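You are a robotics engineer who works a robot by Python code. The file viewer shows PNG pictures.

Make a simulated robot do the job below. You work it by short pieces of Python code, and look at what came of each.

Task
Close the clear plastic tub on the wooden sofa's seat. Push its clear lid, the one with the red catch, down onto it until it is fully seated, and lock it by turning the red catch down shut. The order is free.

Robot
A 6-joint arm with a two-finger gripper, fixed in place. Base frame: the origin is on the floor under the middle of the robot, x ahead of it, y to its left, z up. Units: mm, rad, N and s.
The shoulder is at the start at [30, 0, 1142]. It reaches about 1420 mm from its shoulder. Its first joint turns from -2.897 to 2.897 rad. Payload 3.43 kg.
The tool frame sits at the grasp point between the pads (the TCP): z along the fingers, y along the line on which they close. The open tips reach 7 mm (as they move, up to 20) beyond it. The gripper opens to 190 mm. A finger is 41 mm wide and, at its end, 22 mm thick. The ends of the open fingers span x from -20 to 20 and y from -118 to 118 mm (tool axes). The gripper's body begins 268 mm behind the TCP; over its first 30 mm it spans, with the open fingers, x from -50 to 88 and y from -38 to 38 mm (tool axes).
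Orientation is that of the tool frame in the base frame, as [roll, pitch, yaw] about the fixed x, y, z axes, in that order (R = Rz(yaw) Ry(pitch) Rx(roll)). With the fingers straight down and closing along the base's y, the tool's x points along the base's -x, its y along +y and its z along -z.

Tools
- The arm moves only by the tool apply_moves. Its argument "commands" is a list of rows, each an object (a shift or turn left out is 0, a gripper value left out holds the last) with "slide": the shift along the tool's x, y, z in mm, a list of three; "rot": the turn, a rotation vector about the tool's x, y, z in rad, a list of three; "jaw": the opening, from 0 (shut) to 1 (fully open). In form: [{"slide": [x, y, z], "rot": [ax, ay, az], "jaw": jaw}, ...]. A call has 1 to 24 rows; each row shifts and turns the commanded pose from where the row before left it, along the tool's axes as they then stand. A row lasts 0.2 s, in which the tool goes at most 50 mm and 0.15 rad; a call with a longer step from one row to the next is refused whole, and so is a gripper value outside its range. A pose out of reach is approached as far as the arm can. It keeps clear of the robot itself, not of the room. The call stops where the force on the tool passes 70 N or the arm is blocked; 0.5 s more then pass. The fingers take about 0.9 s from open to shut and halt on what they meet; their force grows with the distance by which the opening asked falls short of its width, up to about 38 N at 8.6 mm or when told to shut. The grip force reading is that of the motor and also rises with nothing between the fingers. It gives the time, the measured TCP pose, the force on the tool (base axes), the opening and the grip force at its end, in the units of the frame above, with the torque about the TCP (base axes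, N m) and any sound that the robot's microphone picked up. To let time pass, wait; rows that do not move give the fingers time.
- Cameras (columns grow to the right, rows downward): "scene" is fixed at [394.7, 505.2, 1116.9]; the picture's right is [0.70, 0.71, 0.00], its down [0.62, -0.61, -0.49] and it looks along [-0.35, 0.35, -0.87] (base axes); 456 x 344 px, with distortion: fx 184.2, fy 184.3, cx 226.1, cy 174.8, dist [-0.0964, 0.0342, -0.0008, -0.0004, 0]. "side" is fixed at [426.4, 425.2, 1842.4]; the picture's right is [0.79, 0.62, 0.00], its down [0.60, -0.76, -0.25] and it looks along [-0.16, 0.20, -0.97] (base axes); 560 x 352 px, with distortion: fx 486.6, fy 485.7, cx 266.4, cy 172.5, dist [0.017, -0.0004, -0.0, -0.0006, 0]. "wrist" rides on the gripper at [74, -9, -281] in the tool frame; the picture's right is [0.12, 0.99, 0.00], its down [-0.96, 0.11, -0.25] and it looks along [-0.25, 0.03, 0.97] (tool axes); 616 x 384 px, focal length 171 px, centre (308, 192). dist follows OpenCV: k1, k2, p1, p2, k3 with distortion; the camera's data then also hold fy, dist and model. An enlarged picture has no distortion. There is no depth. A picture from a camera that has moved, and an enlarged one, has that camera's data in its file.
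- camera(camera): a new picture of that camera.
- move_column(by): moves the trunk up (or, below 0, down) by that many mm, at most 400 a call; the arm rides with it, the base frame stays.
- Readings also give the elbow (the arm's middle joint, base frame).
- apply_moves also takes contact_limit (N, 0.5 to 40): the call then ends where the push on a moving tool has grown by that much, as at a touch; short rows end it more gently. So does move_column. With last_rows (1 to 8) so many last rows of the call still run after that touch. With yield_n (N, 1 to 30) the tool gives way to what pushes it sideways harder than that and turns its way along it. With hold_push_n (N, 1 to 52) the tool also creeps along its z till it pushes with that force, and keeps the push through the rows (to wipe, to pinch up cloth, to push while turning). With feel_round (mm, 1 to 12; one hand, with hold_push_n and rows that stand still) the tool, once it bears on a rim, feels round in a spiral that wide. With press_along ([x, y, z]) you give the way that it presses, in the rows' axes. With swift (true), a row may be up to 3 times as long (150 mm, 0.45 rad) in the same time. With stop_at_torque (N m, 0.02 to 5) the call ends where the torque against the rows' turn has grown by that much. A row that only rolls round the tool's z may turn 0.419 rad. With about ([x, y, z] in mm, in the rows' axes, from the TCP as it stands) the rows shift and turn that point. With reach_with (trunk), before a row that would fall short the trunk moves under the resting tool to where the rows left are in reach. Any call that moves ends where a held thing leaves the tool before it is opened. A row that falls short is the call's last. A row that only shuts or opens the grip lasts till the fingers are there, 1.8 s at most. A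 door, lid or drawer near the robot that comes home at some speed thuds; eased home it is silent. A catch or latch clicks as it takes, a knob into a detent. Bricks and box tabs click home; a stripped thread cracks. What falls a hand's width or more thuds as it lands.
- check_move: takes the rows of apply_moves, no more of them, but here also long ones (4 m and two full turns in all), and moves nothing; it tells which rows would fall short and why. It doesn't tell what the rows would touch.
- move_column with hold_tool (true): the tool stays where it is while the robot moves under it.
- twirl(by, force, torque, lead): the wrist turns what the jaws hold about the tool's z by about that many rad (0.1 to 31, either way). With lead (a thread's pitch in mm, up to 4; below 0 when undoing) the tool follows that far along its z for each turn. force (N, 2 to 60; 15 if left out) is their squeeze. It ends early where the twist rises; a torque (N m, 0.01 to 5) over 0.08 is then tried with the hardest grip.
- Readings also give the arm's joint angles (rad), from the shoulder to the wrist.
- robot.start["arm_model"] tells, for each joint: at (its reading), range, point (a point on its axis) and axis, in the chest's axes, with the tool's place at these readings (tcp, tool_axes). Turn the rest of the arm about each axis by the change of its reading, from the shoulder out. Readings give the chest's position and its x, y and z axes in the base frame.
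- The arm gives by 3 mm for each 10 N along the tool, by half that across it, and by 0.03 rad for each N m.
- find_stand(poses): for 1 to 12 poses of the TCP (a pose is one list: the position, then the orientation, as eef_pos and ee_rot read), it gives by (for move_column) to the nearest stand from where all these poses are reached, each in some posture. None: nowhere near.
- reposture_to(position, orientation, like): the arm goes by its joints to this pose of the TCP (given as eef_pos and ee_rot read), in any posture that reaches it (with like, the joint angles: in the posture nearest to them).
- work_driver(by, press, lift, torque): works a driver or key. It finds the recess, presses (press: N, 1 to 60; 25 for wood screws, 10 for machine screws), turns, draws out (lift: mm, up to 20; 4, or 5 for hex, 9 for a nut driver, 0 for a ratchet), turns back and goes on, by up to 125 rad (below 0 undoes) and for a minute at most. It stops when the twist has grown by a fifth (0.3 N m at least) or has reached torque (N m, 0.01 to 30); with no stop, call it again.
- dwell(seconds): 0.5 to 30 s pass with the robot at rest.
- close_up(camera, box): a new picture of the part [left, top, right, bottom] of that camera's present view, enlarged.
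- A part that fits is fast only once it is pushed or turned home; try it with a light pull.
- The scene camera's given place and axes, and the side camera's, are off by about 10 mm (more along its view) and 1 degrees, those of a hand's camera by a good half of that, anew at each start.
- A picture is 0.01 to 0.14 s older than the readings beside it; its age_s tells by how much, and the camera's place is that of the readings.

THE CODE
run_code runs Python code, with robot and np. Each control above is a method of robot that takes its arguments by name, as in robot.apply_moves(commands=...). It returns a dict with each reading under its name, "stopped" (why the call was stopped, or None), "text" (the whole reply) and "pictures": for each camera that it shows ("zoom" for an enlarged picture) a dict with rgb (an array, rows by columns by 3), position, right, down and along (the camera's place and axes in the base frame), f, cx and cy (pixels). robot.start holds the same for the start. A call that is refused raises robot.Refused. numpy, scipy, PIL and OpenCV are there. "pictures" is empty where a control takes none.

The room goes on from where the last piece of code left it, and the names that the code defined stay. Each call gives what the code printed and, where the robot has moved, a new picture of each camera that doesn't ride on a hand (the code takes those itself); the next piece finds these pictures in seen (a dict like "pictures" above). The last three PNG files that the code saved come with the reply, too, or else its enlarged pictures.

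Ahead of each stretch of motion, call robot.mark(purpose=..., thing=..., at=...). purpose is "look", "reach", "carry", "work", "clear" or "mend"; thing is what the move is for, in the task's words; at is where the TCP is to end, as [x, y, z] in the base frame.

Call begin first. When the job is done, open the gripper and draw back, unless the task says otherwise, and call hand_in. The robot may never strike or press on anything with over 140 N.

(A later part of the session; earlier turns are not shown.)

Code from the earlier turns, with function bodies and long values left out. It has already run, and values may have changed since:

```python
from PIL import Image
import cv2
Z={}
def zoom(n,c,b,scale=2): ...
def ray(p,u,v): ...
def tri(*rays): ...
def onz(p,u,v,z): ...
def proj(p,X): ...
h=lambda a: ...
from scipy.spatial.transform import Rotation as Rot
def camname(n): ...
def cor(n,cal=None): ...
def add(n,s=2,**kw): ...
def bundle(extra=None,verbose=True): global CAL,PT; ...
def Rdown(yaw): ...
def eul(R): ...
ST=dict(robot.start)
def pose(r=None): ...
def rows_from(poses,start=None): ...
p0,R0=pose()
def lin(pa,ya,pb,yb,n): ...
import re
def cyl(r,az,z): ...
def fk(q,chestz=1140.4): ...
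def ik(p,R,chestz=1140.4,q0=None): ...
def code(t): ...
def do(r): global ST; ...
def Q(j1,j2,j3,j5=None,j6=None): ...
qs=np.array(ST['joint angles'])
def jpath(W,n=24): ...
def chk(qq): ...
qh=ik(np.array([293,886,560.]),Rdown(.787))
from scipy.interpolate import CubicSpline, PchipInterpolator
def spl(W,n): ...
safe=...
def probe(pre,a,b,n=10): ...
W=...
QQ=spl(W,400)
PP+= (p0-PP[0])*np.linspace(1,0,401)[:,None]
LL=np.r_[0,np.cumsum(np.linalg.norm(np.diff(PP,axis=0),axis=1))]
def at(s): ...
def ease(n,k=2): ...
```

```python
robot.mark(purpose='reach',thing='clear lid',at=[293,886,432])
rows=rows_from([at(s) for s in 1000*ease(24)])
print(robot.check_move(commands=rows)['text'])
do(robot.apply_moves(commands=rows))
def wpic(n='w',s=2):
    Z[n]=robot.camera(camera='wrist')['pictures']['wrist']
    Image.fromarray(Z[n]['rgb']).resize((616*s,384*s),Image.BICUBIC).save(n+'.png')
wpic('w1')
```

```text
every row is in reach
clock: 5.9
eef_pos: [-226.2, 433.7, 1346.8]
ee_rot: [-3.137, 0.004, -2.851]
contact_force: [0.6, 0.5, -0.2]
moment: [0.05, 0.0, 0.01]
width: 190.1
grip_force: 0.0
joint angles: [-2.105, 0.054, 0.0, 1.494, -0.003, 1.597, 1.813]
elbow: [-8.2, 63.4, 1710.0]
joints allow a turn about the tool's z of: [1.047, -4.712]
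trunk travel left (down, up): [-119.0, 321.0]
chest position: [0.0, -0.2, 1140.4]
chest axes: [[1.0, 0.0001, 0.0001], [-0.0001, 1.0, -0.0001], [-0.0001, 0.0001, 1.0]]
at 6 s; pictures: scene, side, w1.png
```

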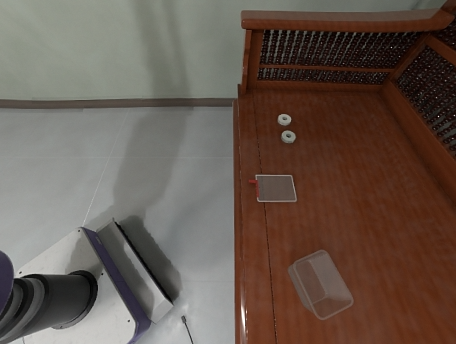

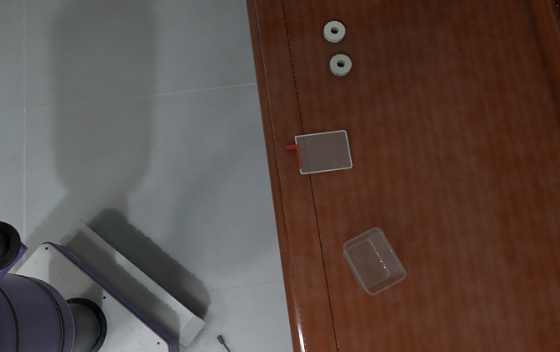

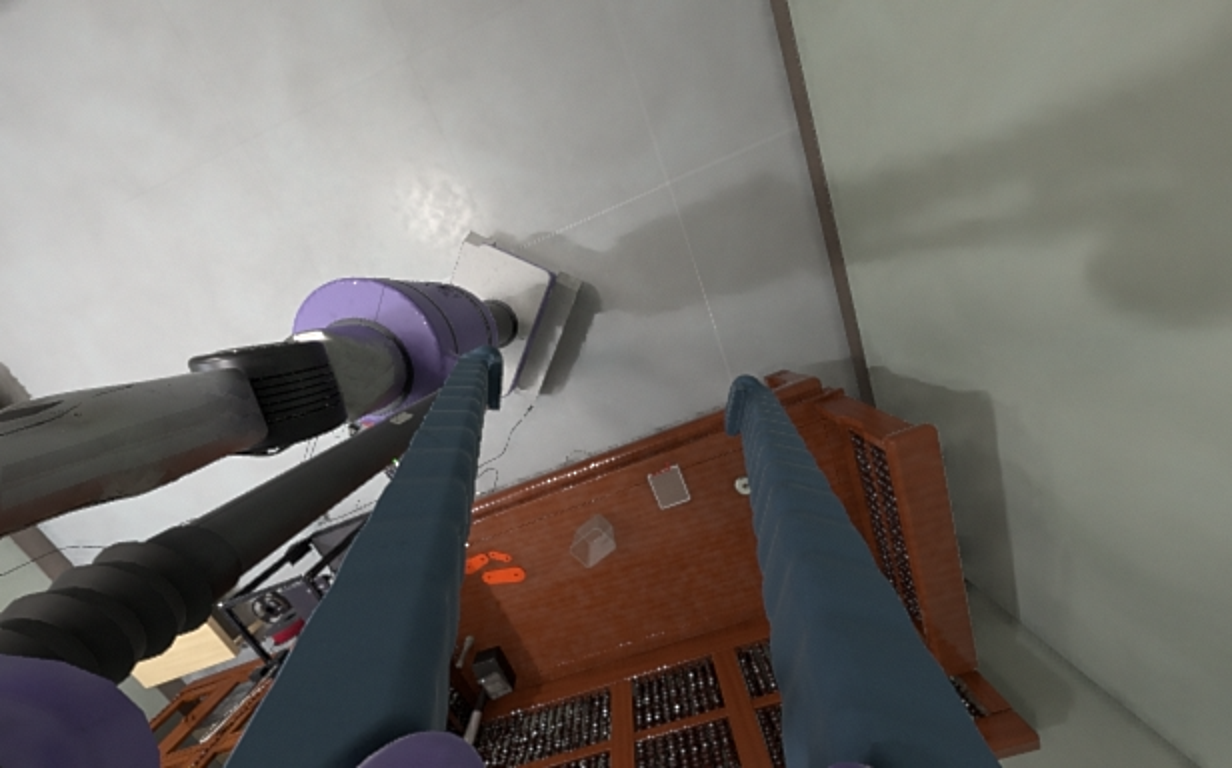

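```python
pw=cor('w1'); ps=cor('s_sh')
o1,d1=ray(ps,120/2,212/2)
for uv in ((300,497),(220,541),(150,588),(60,640)):
    o2,d2=ray(pw,uv[0]/2,uv[1]/2)
    t=np.linalg.solve(np.c_[d1[:2],-d2[:2]],(o2-o1)[:2]); X=o2+d2*t[1]
    print(o1+d1*t[0],X,np.degrees(np.arctan2(X[1],X[0]-30)),np.hypot(X[0]-30,X[1]))
zoom('w1_mast','wrist',[0,130,260,384])
zoom('w1_lid','wrist',[315,225,355,262])
zoom('w1_tub','wrist',[275,250,320,292])
```

```text
[-19.7 212.3 955.8] [ -19.7  212.3 1354.4] 103.17881877215906 218.05306486753983
[-24.1 210.2 947.2] [ -24.1  210.2 1417.3] 104.42237812410603 217.02209189853275
[-22.2 211.1 950.8] [ -22.2  211.1 1456.2] 103.89775791187066 217.4433482327065
[-24.2 210.1 946.9] [ -24.2  210.1 1490.6] 104.46901469756138 216.98560273590962
w1_mast (384, 616, 3) {'f': 259.2, 'cx': 465.6, 'cy': 93.7}
w1_lid (384, 616, 3) {'f': 1779.3, 'cx': 27.8, 'cy': -342.5}
w1_tub (384, 616, 3) {'f': 1567.5, 'cx': 404.0, 'cy': -530.3}
at 6 s; pictures: w1_mast.png, w1_lid.png, w1_tub.png
```

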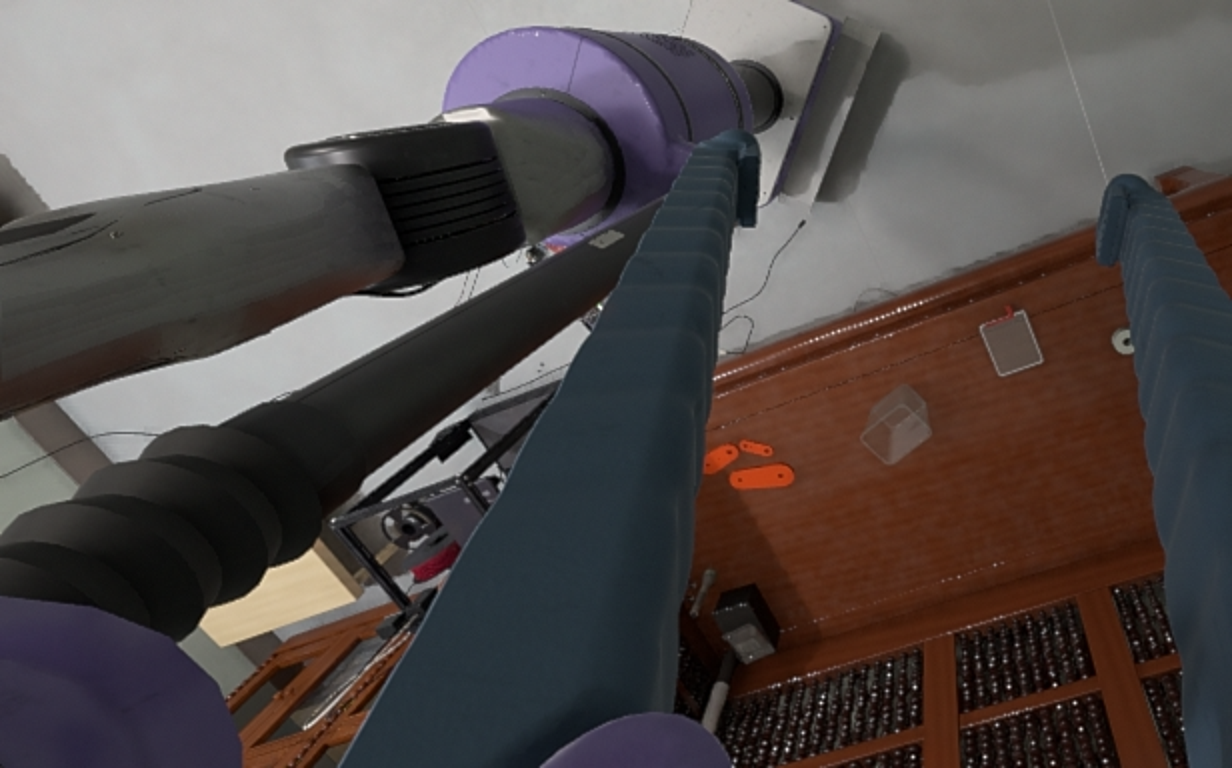

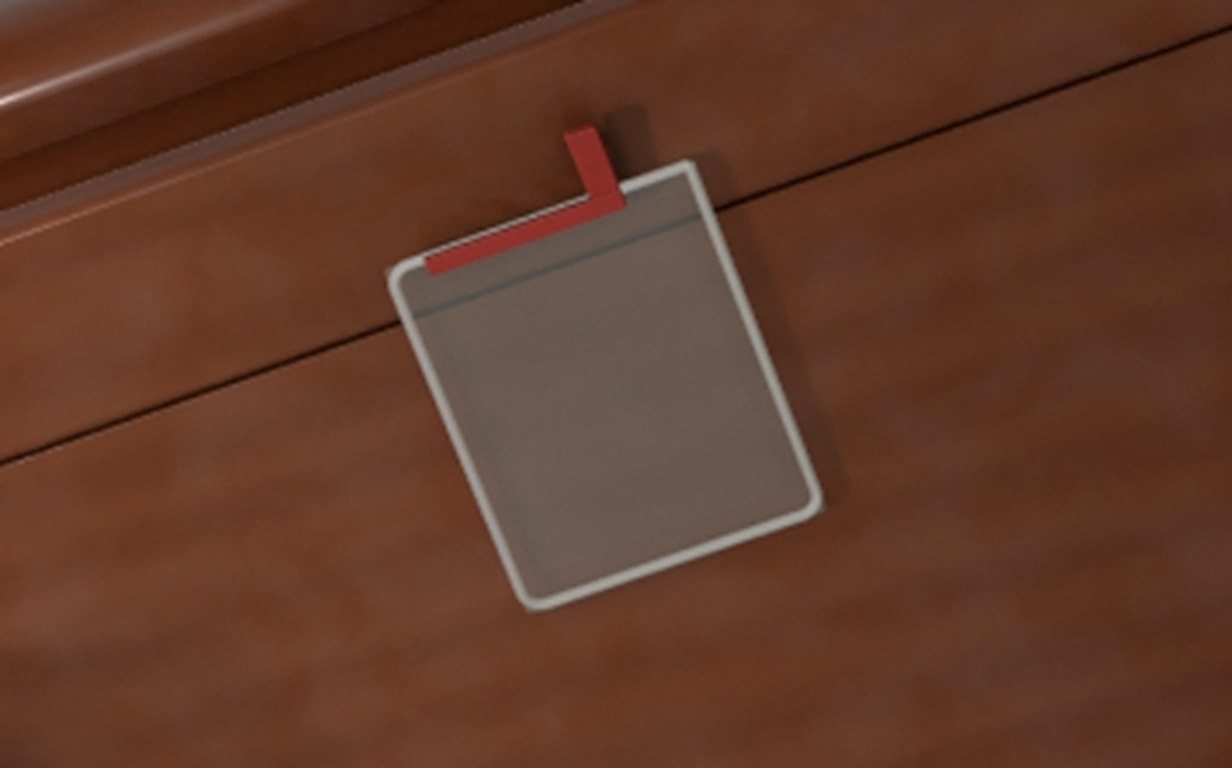

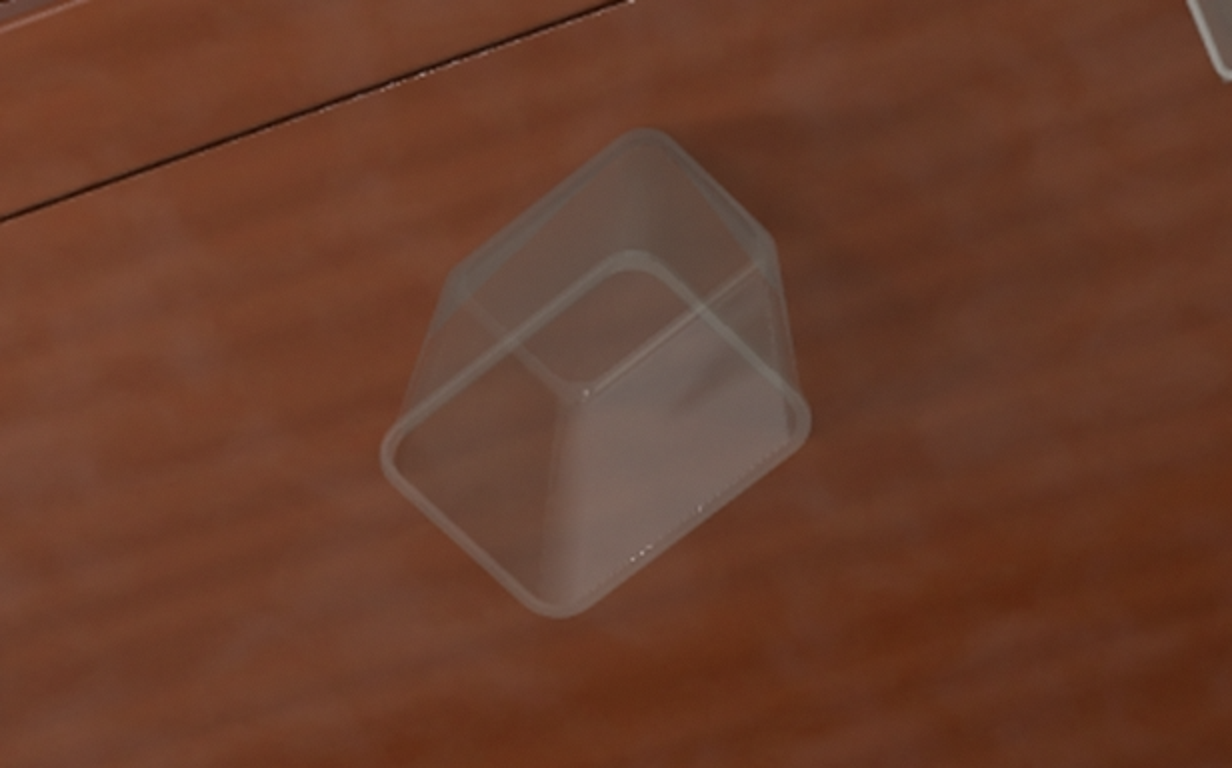

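```python
add('w1_lid',fa=(598,131),fb=(566,139),a2=(626,205),b2=(432,277),k2=(826,511),k3=(528,614),k4=(386,269))
rows=rows_from([at(s) for s in 1000+1095*ease(24)],start=at(1000))
print(robot.check_move(commands=rows)['text'])
do(robot.apply_moves(commands=rows)); print(at(2095)[0],eul(at(2095)[1]))
wpic('w2')
```

```text
every row is in reach
clock: 11.3
eef_pos: [533.4, 554.3, 931.1]
ee_rot: [3.14, -0.003, -2.524]
contact_force: [0.1, 0.7, -0.3]
moment: [0.03, 0.0, 0.0]
width: 190.1
grip_force: 0.2
joint angles: [-0.834, 0.642, 0.0, 1.573, 0.002, 0.927, 0.215]
elbow: [283.4, 279.9, 1572.2]
joints allow a turn about the tool's z of: [2.793, -3.142]
trunk travel left (down, up): [-119.0, 321.0]
chest position: [1.0, 0.0, 1139.2]
chest axes: [[1.0, 0.0, -0.0006], [0.0, 1.0, -0.0001], [0.0006, 0.0001, 1.0]]
[533.6 556.4 930. ] [-3.141592653589793, 0.0, -2.5200851678981246]
at 11 s; pictures: scene, side, w2.png
```

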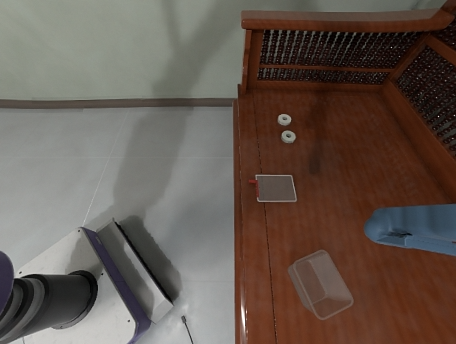

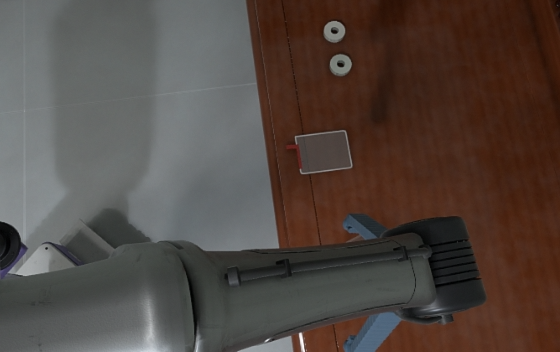

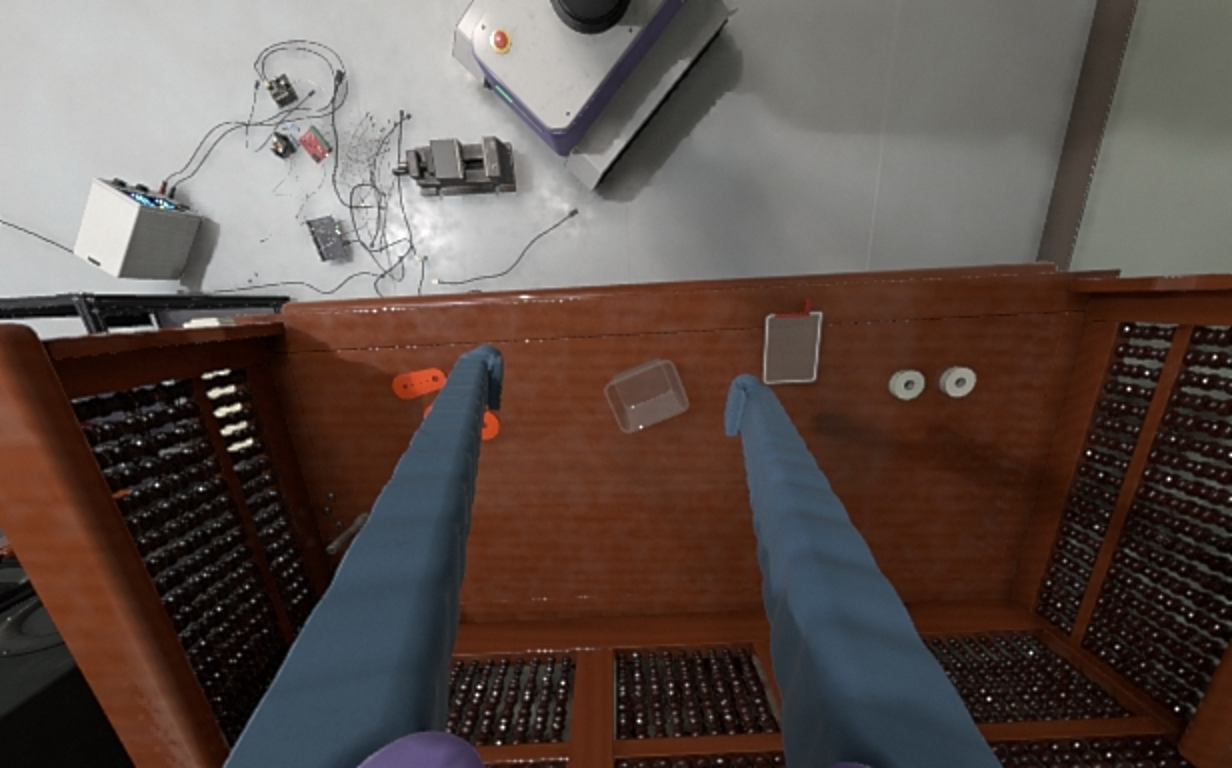

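```python
zoom('w2_tub','wrist',[297,174,351,222])
zoom('w2_lid','wrist',[372,146,422,196])
zoom('w2_tape','wrist',[438,176,494,208])
```

```text
w2_tub (384, 616, 3) {'f': 1371.6, 'cx': 180.0, 'cy': 144.0}
w2_lid (384, 616, 3) {'f': 1316.7, 'cx': -375.5, 'cy': 353.3}
w2_tape (384, 616, 3) {'f': 1885.9, 'cx': -1430.0, 'cy': 192.0}
at 11 s; pictures: w2_tub.png, w2_lid.png, w2_tape.png
```

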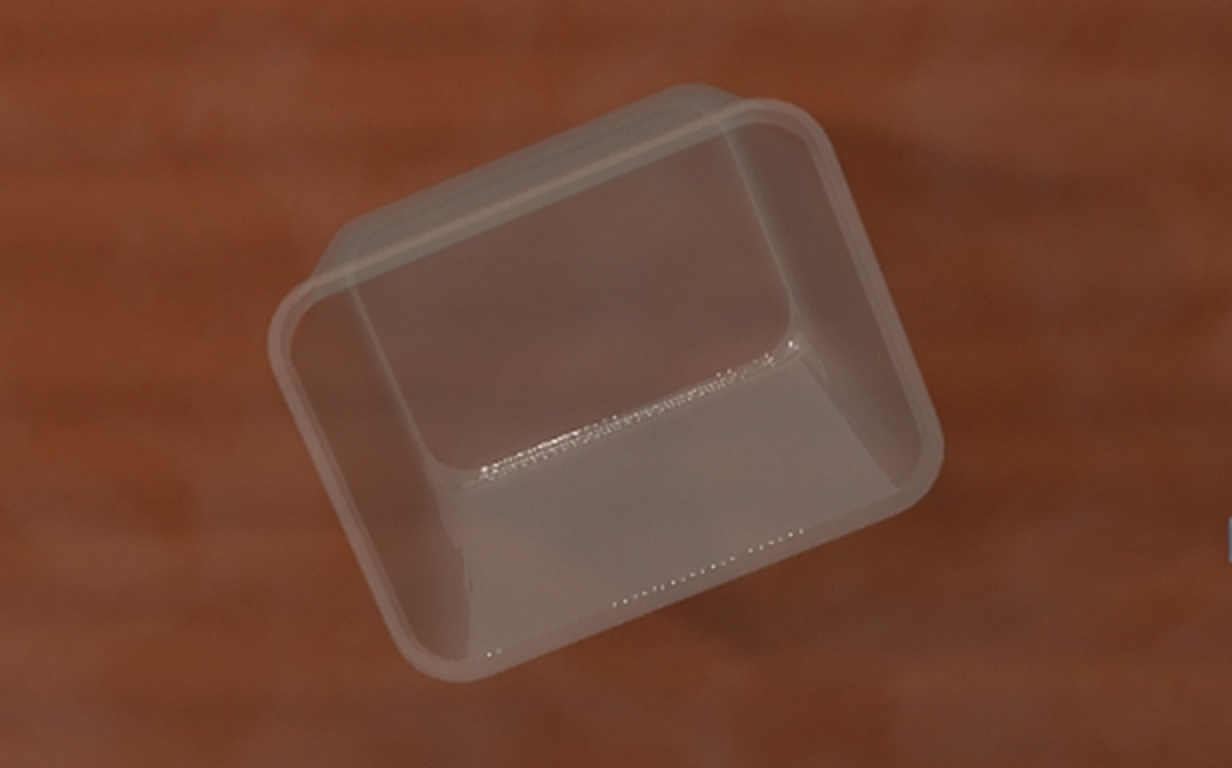

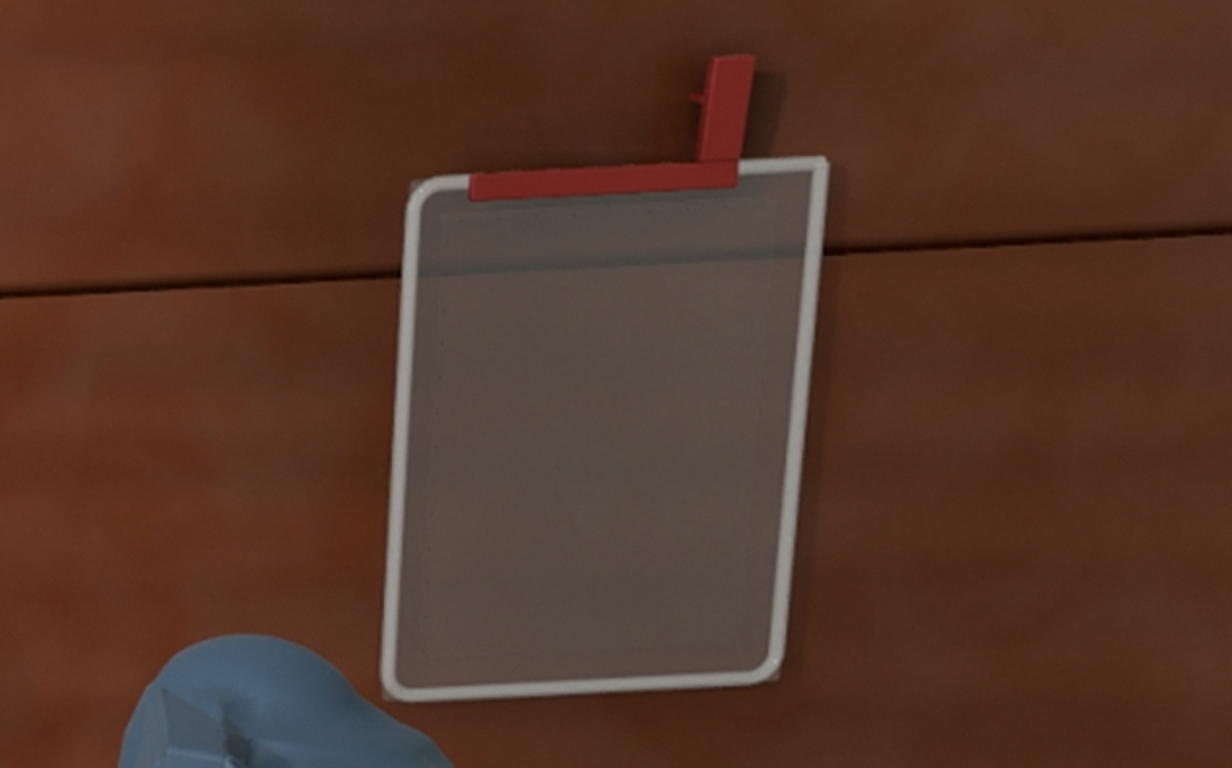

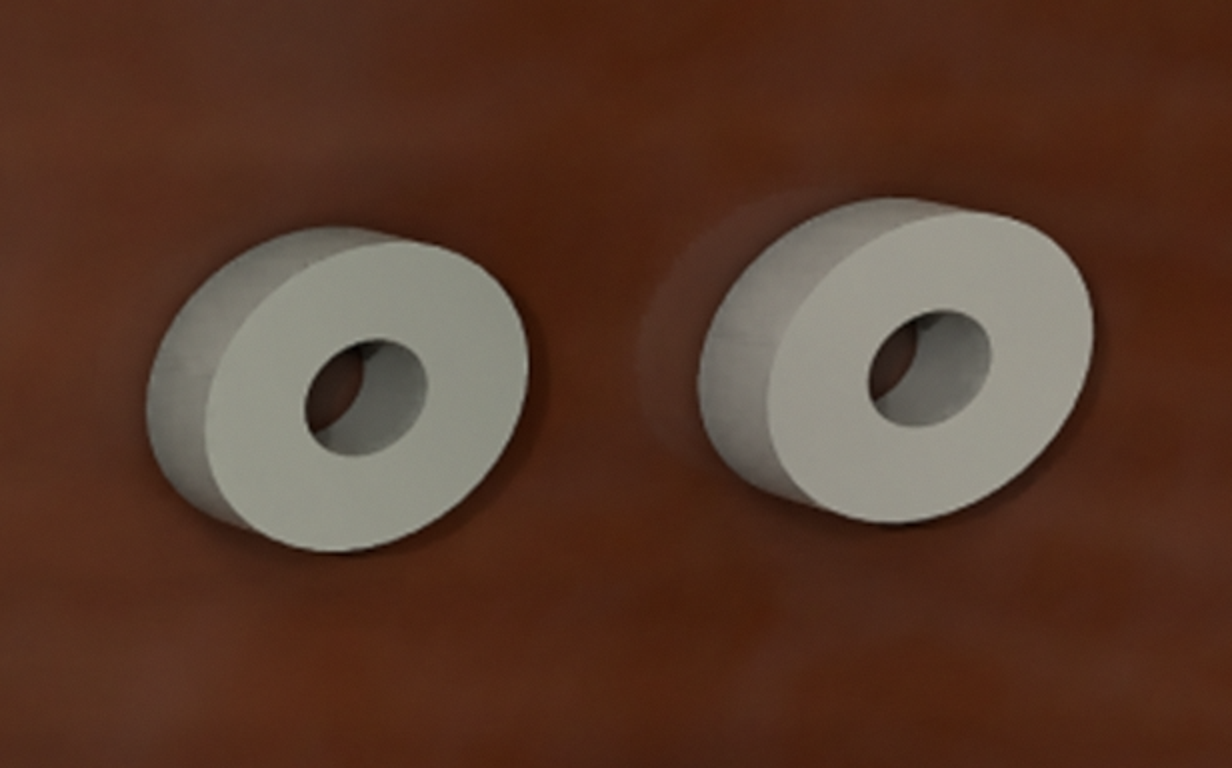

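```python
zoom('w2_base','wrist',[225,0,335,70])
zoom('c2_fing','scene',[355,195,456,265])
ST2=ST
```

```text
w2_base (384, 616, 3) {'f': 940.5, 'cx': 461.6, 'cy': 1053.3}
c2_fing (347, 456, 3) {'f': 756.3, 'cx': -553.3, 'cy': -69.5}
at 11 s; pictures: w2_base.png, c2_fing.png
```

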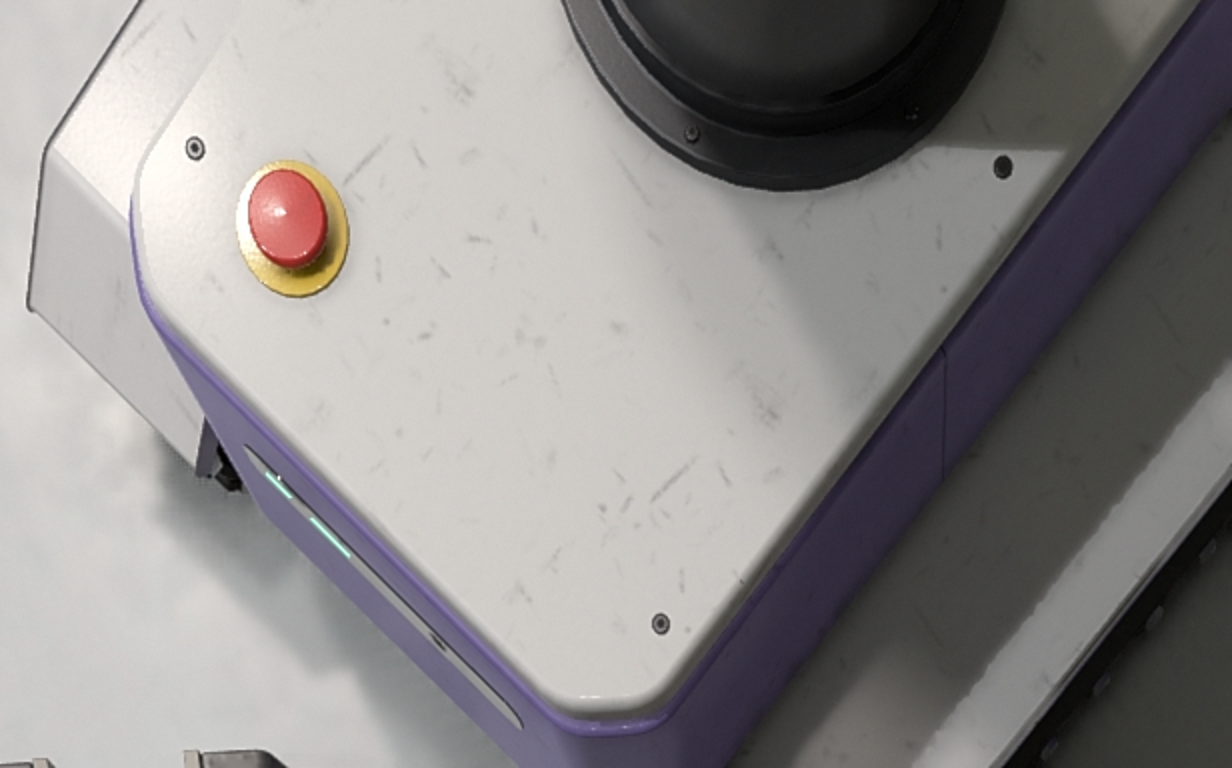

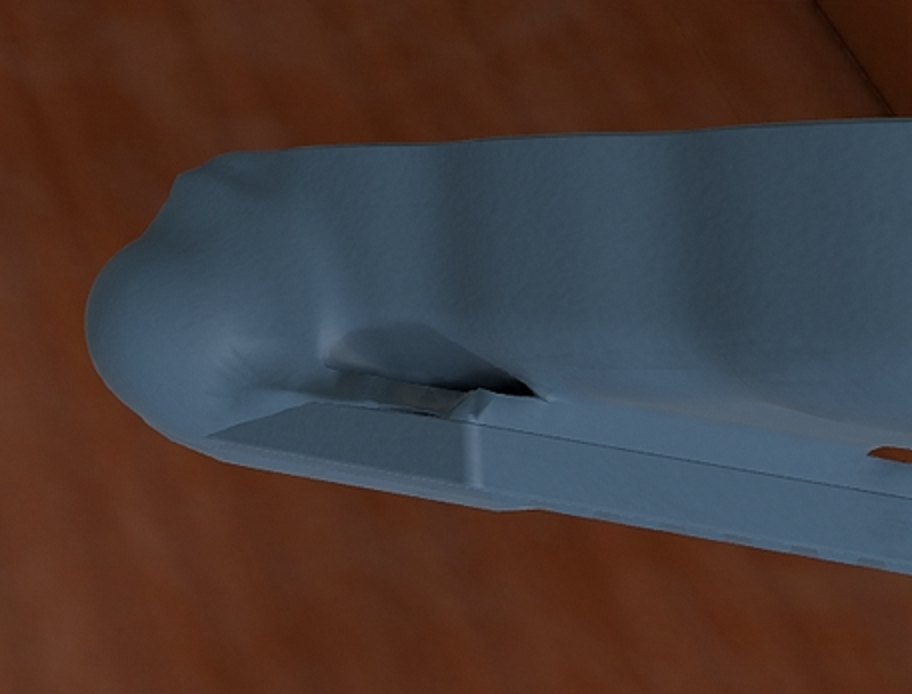

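```python
add('w2_base',sB=(1003,166),sC=(660.5,623),sE=(195,148))
add('w2_tape',tp1=(929.5,368),tp2=(366,397))
add('w2_lid',fa=(755,56),fb=(714,58),a1=(738,160),a2=(737,185),b1=(471,175),b2=(470,201),k2=(779,681),k3=(381,700),k4=(410,181))
bundle()
# seam line on the seat
seam={'w_lid':[(0,604),(928,2)],'w1_lid':[(0,463),(1231,30)],'w2_lid':[(0,297),(1231,232)],'c_catch':[(520,0),(593,693)],'w1_tub':[(0,220),(630,2)],'w_tub':[(0,305),(468,2)],'c_tub':[(7,0),(80,693)]}
for z in (410,415,420):
    print(z,{n:[round(float(onz(cor(n),u/2,v/2,z)[:2]@[.7071,.7071]),1) for u,v in pts] for n,pts in seam.items()})
def ortho(n,c,ang,z,half=(110,90),s=5):
    p=cor(n); a=np.array([np.cos(ang),np.sin(ang),0]); b=np.array([-np.sin(ang),np.cos(ang),0])
    U,V=np.meshgrid((np.arange(2*half[0]*s)+.5)/s-half[0],half[1]-(np.arange(2*half[1]*s)+.5)/s)
    X=np.array([c[0],c[1],z])+U[...,None]*a+V[...,None]*b-p['position']
    zz=X@p['along']; u=p['cx']+p['f']*(X@p['right'])/zz-.5; v=p['cy']+p['f']*(X@p['down'])/zz-.5
    return cv2.remap(p['rgb'],u.astype('f4'),v.astype('f4'),cv2.INTER_CUBIC)
ims=[ortho(n,(587,690),-.448,532,s=3) for n in('w2_tub','c_tub','s_tub','w_tub')]
Image.fromarray(np.vstack([np.hstack(ims[:2]),np.hstack(ims[2:])])).save('o.png')
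```

```text
cost 34.678389976377694
scene [-8.2  0.4 11.5] [0.95, 0.04, -0.18]
side [1.1 0.9 2.6] [0.54, 0.02, 0.53]
wrist [-2.1 -1.9 -5.3] [0.03, 0.41, 0.42]
a1 [208.6 852.3 435.6]
a2 [213.4 857.1 435.6]
b1 [263.1 797.8 434.9]
b2 [268.3 802.7 435.6]
fa [187.5 831.5 439.2]
fb [195.7 823.3 438.9]
k2 [300.8 984.3 432.2]
k3 [386.8 898.6 431.3]
k4 [275.5 787.2 430.8]
sA [-253.8  128.9  236.4]
sB [  2.2 129.1 236.5]
sC [228.  129.2 236.6]
sD [-253.8 -128.6  236.4]
sE [ 228.1 -128.1  236.1]
tp1 [  75.4 1239.8  439.3]
tp2 [ 160.4 1154.5  439.3]
[('c_catch', 'fb', [0.5, -2.4]), ('w_catch', 'fb', [-2.4, -0.4]), ('w1_lid', 'fa', [-1.2, -2.3])]
410 {'w_lid': [788.2, 789.4], 'w1_lid': [784.8, 786.3], 'w2_lid': [781.1, 781.0], 'c_catch': [781.7, 782.1], 'w1_tub': [784.8, 787.3], 'w_tub': [787.0, 788.1], 'c_tub': [781.9, 782.7]}
415 {'w_lid': [784.1, 785.3], 'w1_lid': [781.9, 783.3], 'w2_lid': [780.6, 780.5], 'c_catch': [780.6, 781.0], 'w1_tub': [781.9, 784.4], 'w_tub': [782.9, 783.9], 'c_tub': [780.8, 781.6]}
420 {'w_lid': [780.0, 781.2], 'w1_lid': [779.0, 780.4], 'w2_lid': [780.0, 779.9], 'c_catch': [779.5, 779.9], 'w1_tub': [778.9, 781.5], 'w_tub': [778.8, 779.8], 'c_tub': [779.7, 780.5]}
at 11 s; pictures: o.png
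```

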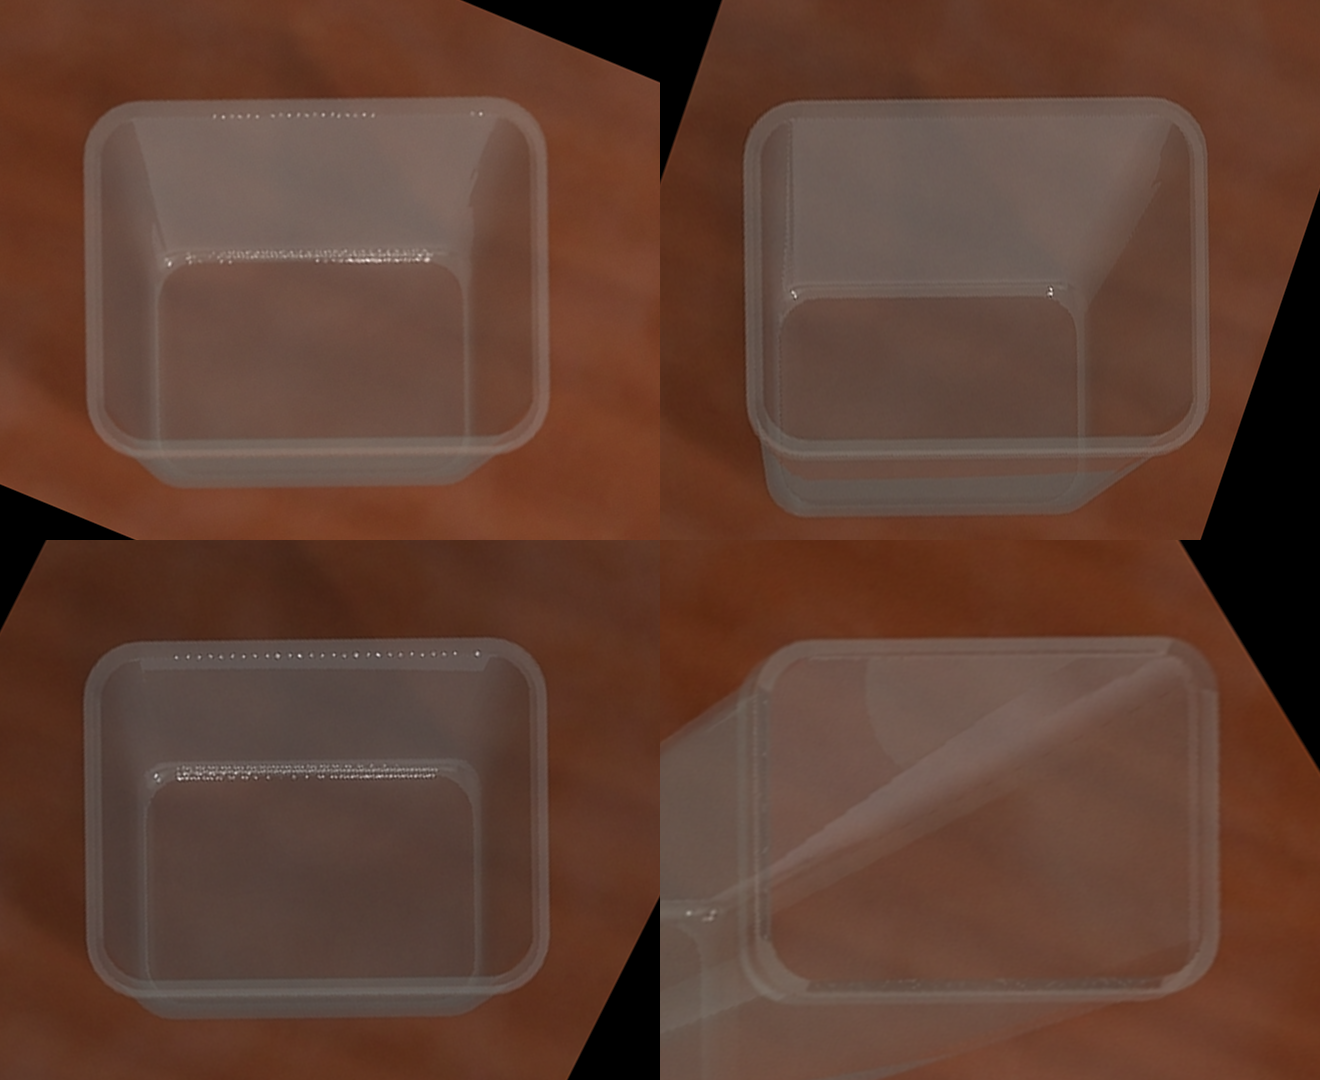

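```python
from scipy.spatial.transform import Slerp
def bez(ctrl,R1,n,jaw=None,start=None,k=2,rotspan=(0,1)):
    p,R=start or pose(); C=np.array([p]+list(ctrl),float); m=len(C)-1
    from scipy.special import comb
    t=np.linspace(0,1,400); B=sum(comb(m,i)*(t**i*(1-t)**(m-i))[:,None]*C[i] for i in range(m+1))
    L=np.r_[0,np.cumsum(np.linalg.norm(np.diff(B,axis=0),axis=1))]
    sl=Slerp([0,1],Rot.from_matrix([R,R1])); out=[]; j0=ST['width']/190
    for e in ease(n,k):
        f=float(np.clip((e-rotspan[0])/(rotspan[1]-rotspan[0]),0,1))
        out.append((np.array([np.interp(e*L[-1],L,B[:,i]) for i in range(3)]),sl(f).as_matrix(),None if jaw is None else float(np.clip(j0+(jaw-j0)*f,0,1))))
    return out
CMD=(np.array([288.2,885.8,490]),Rdown(.785))
rows=rows_from(bez([[500,700,760],[288,886,660],CMD[0]],CMD[1],16,jaw=.76))
print(robot.check_move(commands=rows)['text'])
do(robot.apply_moves(commands=rows))
wpic('w3')
zoom('w3_lid','wrist',[240,130,380,245])
zoom('c3_lid','scene',[235,135,320,215])
ST3=ST
```

```text
every row is in reach
clock: 15.0
eef_pos: [291.3, 885.1, 489.4]
ee_rot: [-3.138, -0.001, -2.349]
contact_force: [0.3, -0.1, -0.1]
moment: [0.01, 0.02, 0.0]
width: 144.1
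grip_force: 0.1
joint angles: [-1.285, 1.464, 0.0, 0.831, -0.003, 0.848, 0.494]
elbow: [191.2, 548.3, 1158.2]
joints allow a turn about the tool's z of: [2.443, -3.491]
trunk travel left (down, up): [-119.0, 321.0]
chest position: [0.8, -0.2, 1139.2]
chest axes: [[1.0, 0.0, -0.0005], [0.0, 1.0, 0.0], [0.0005, 0.0, 1.0]]
w3_lid (384, 616, 3) {'f': 572.5, 'cx': 301.3, 'cy': 207.0}
c3_lid (347, 456, 3) {'f': 776.7, 'cx': 5.3, 'cy': 172.0}
at 15 s; pictures: scene, side, w3.png, w3_lid.png, c3_lid.png
```

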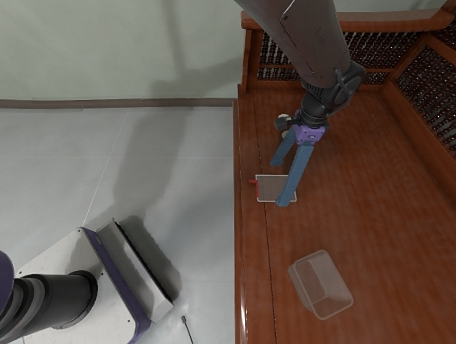

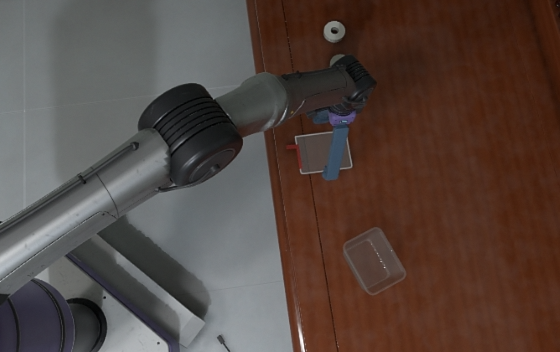

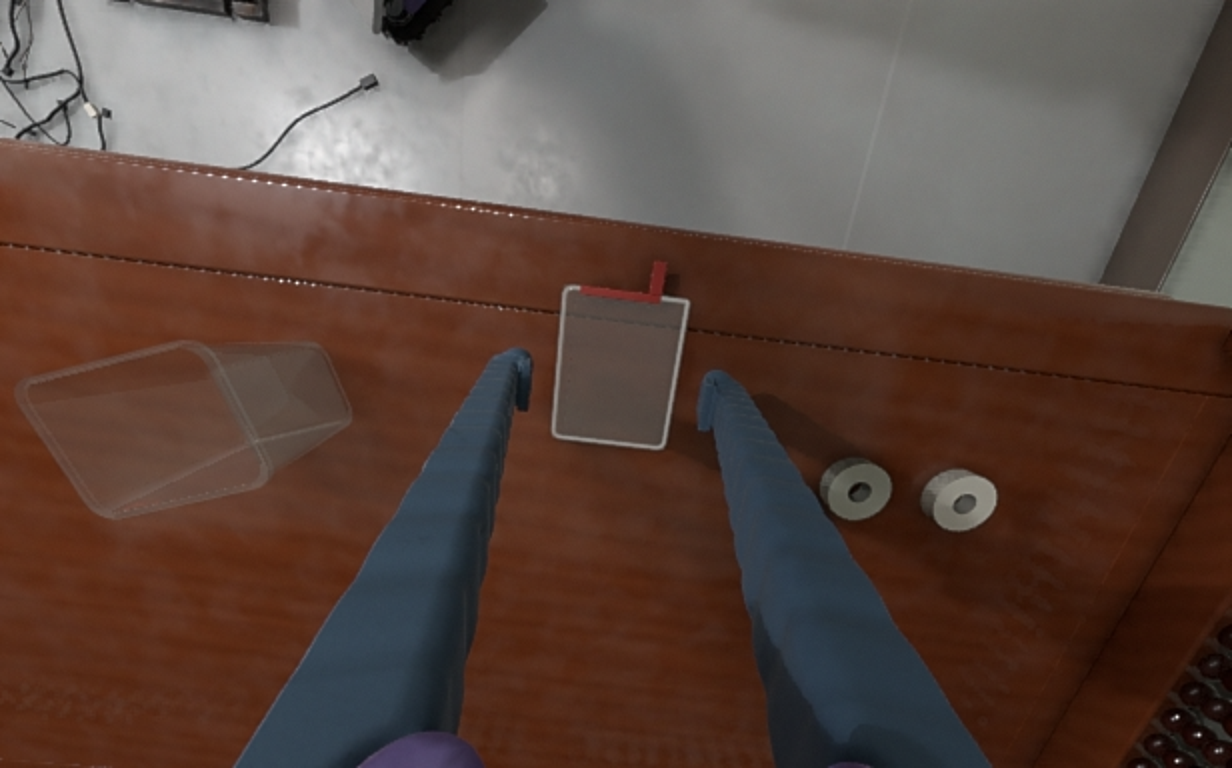

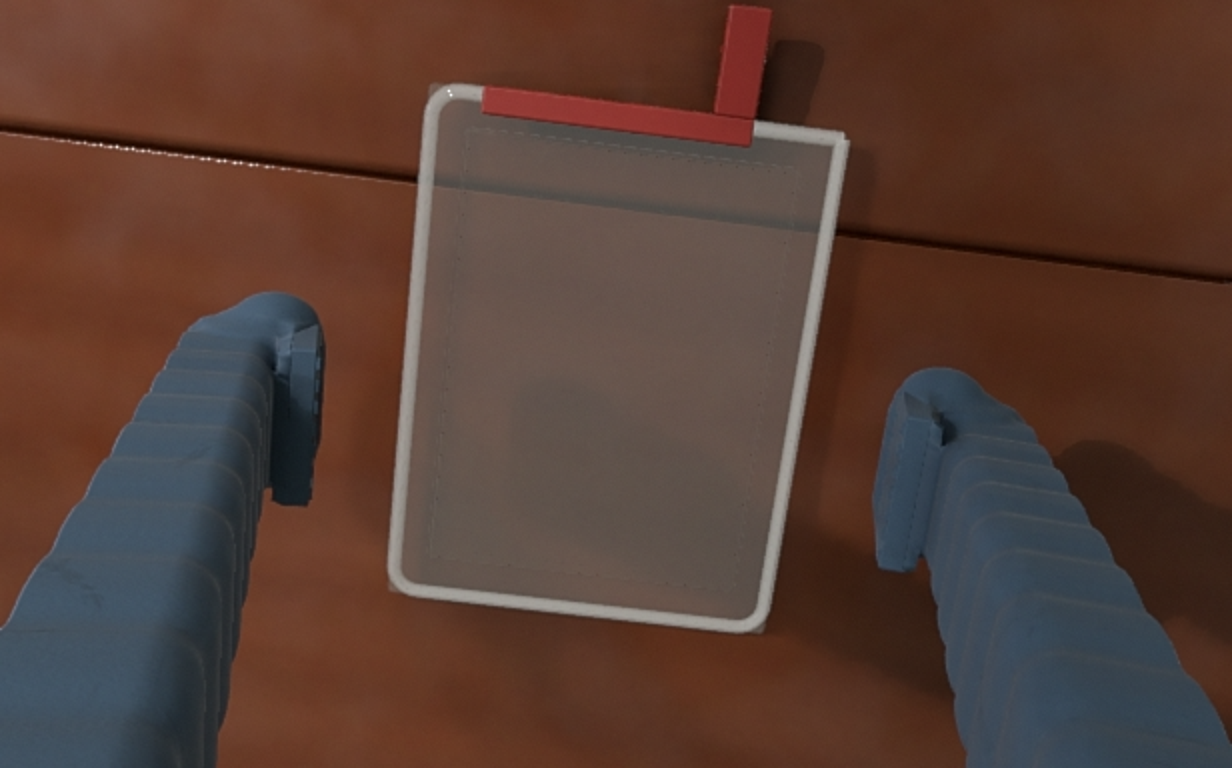

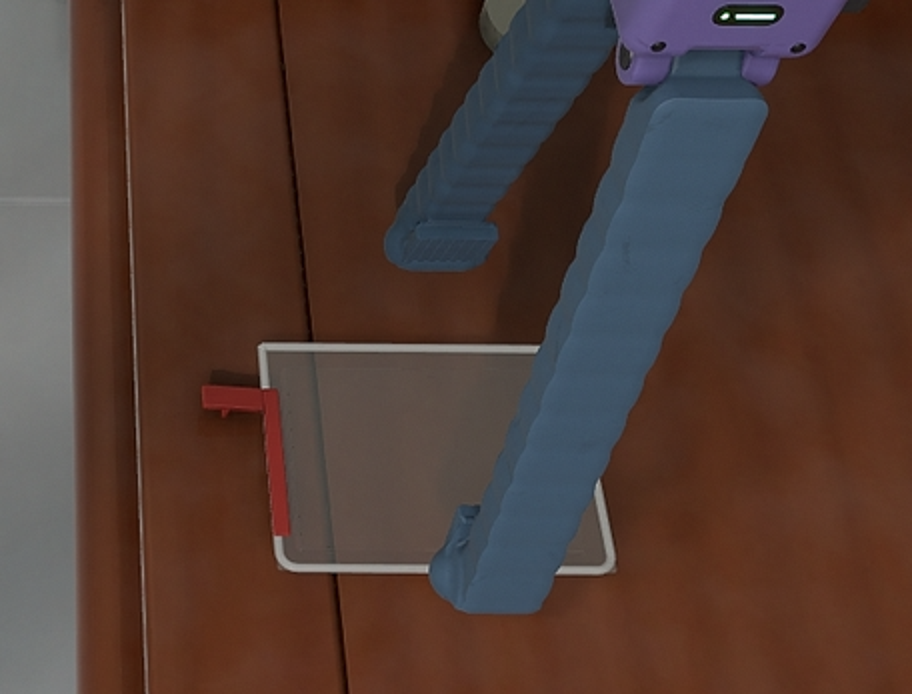

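```python
def compose(start,rows):
    p,R=start; p=np.array(p,float)
    for r in rows:
        p=p+R@np.array(r.get('slide',[0,0,0])); R=R@Rot.from_rotvec(r.get('rot',[0,0,0])).as_matrix()
    return p,R
CMD=compose(at(2095),rows); print(CMD[0],eul(CMD[1]))
zoom('w3_tub','wrist',[0,160,185,270])
zoom('w3_tape','wrist',[402,220,506,274])
zoom('c3_pad','scene',[264,146,290,172])
```

```text
[288.6 887.1 488.2] [-3.1395223787147857, 0.0026926771340085587, -2.352672645211649]
w3_tub (384, 616, 3) {'f': 570.9, 'cx': 1025.6, 'cy': 115.4}
w3_tape (384, 616, 3) {'f': 1015.5, 'cx': -556.8, 'cy': -133.8}
c3_pad (347, 456, 3) {'f': 2422.5, 'cx': -448.0, 'cy': 383.3}
at 15 s; pictures: w3_tub.png, w3_tape.png, c3_pad.png
```

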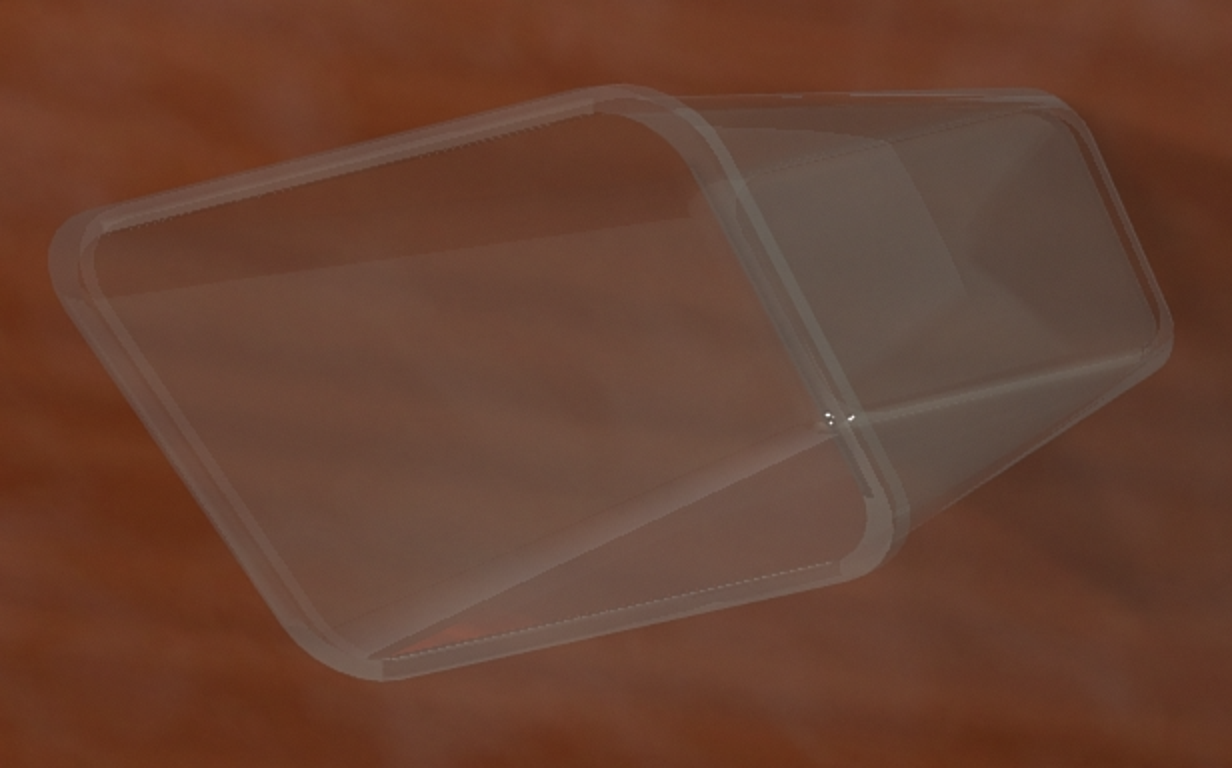

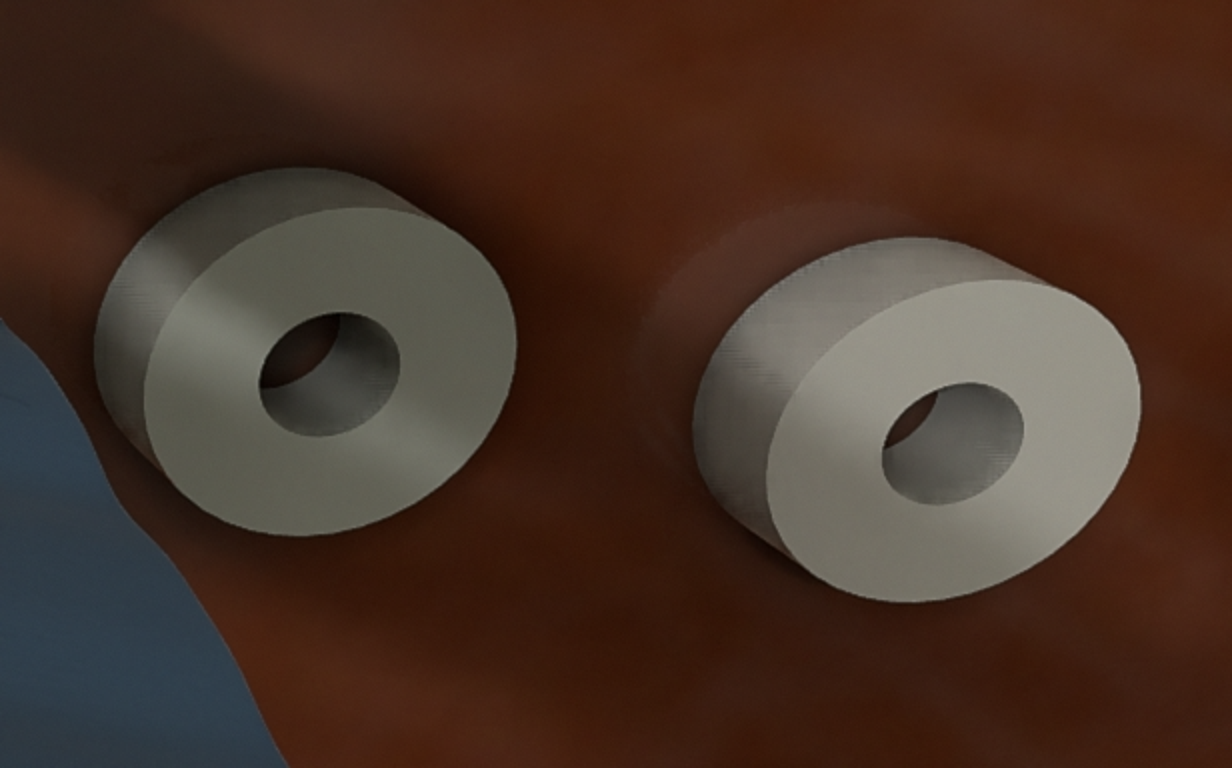

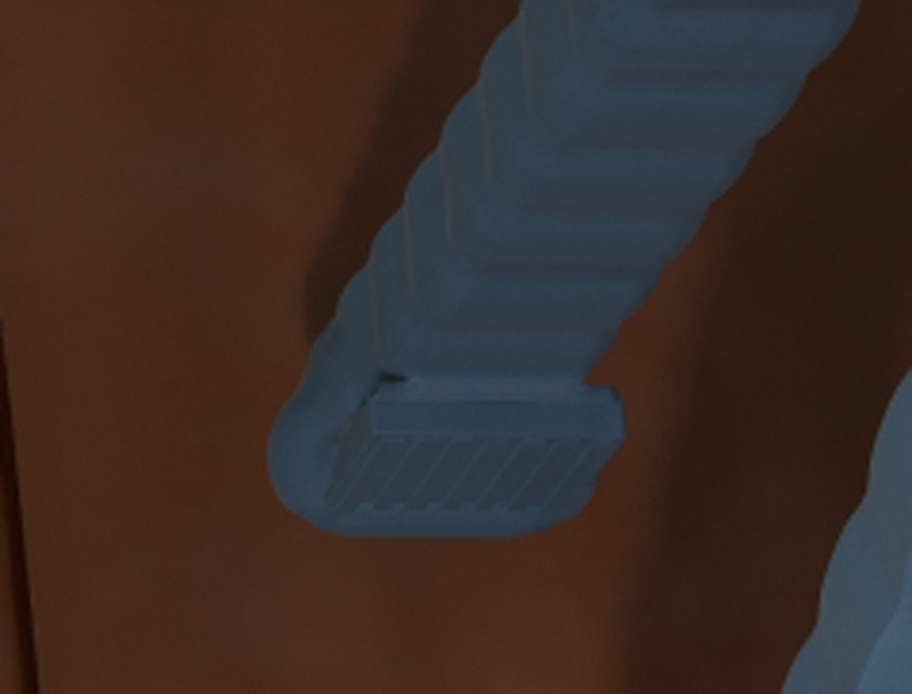

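```python
zoom('w3_padL','wrist',[240,170,275,210])
zoom('w3_padR','wrist',[340,180,375,220])
zoom('s3_pad','side',[305,120,365,190])
```

```text
w3_padL (384, 616, 3) {'f': 1645.9, 'cx': 792.8, 'cy': 211.2}
w3_padR (384, 616, 3) {'f': 1645.9, 'cx': -167.2, 'cy': 115.2}
s3_pad (350, 560, 3) {'f': 2430.4, 'cx': -62.5, 'cy': 262.5}
at 15 s; pictures: w3_padL.png, w3_padR.png, s3_pad.png
```

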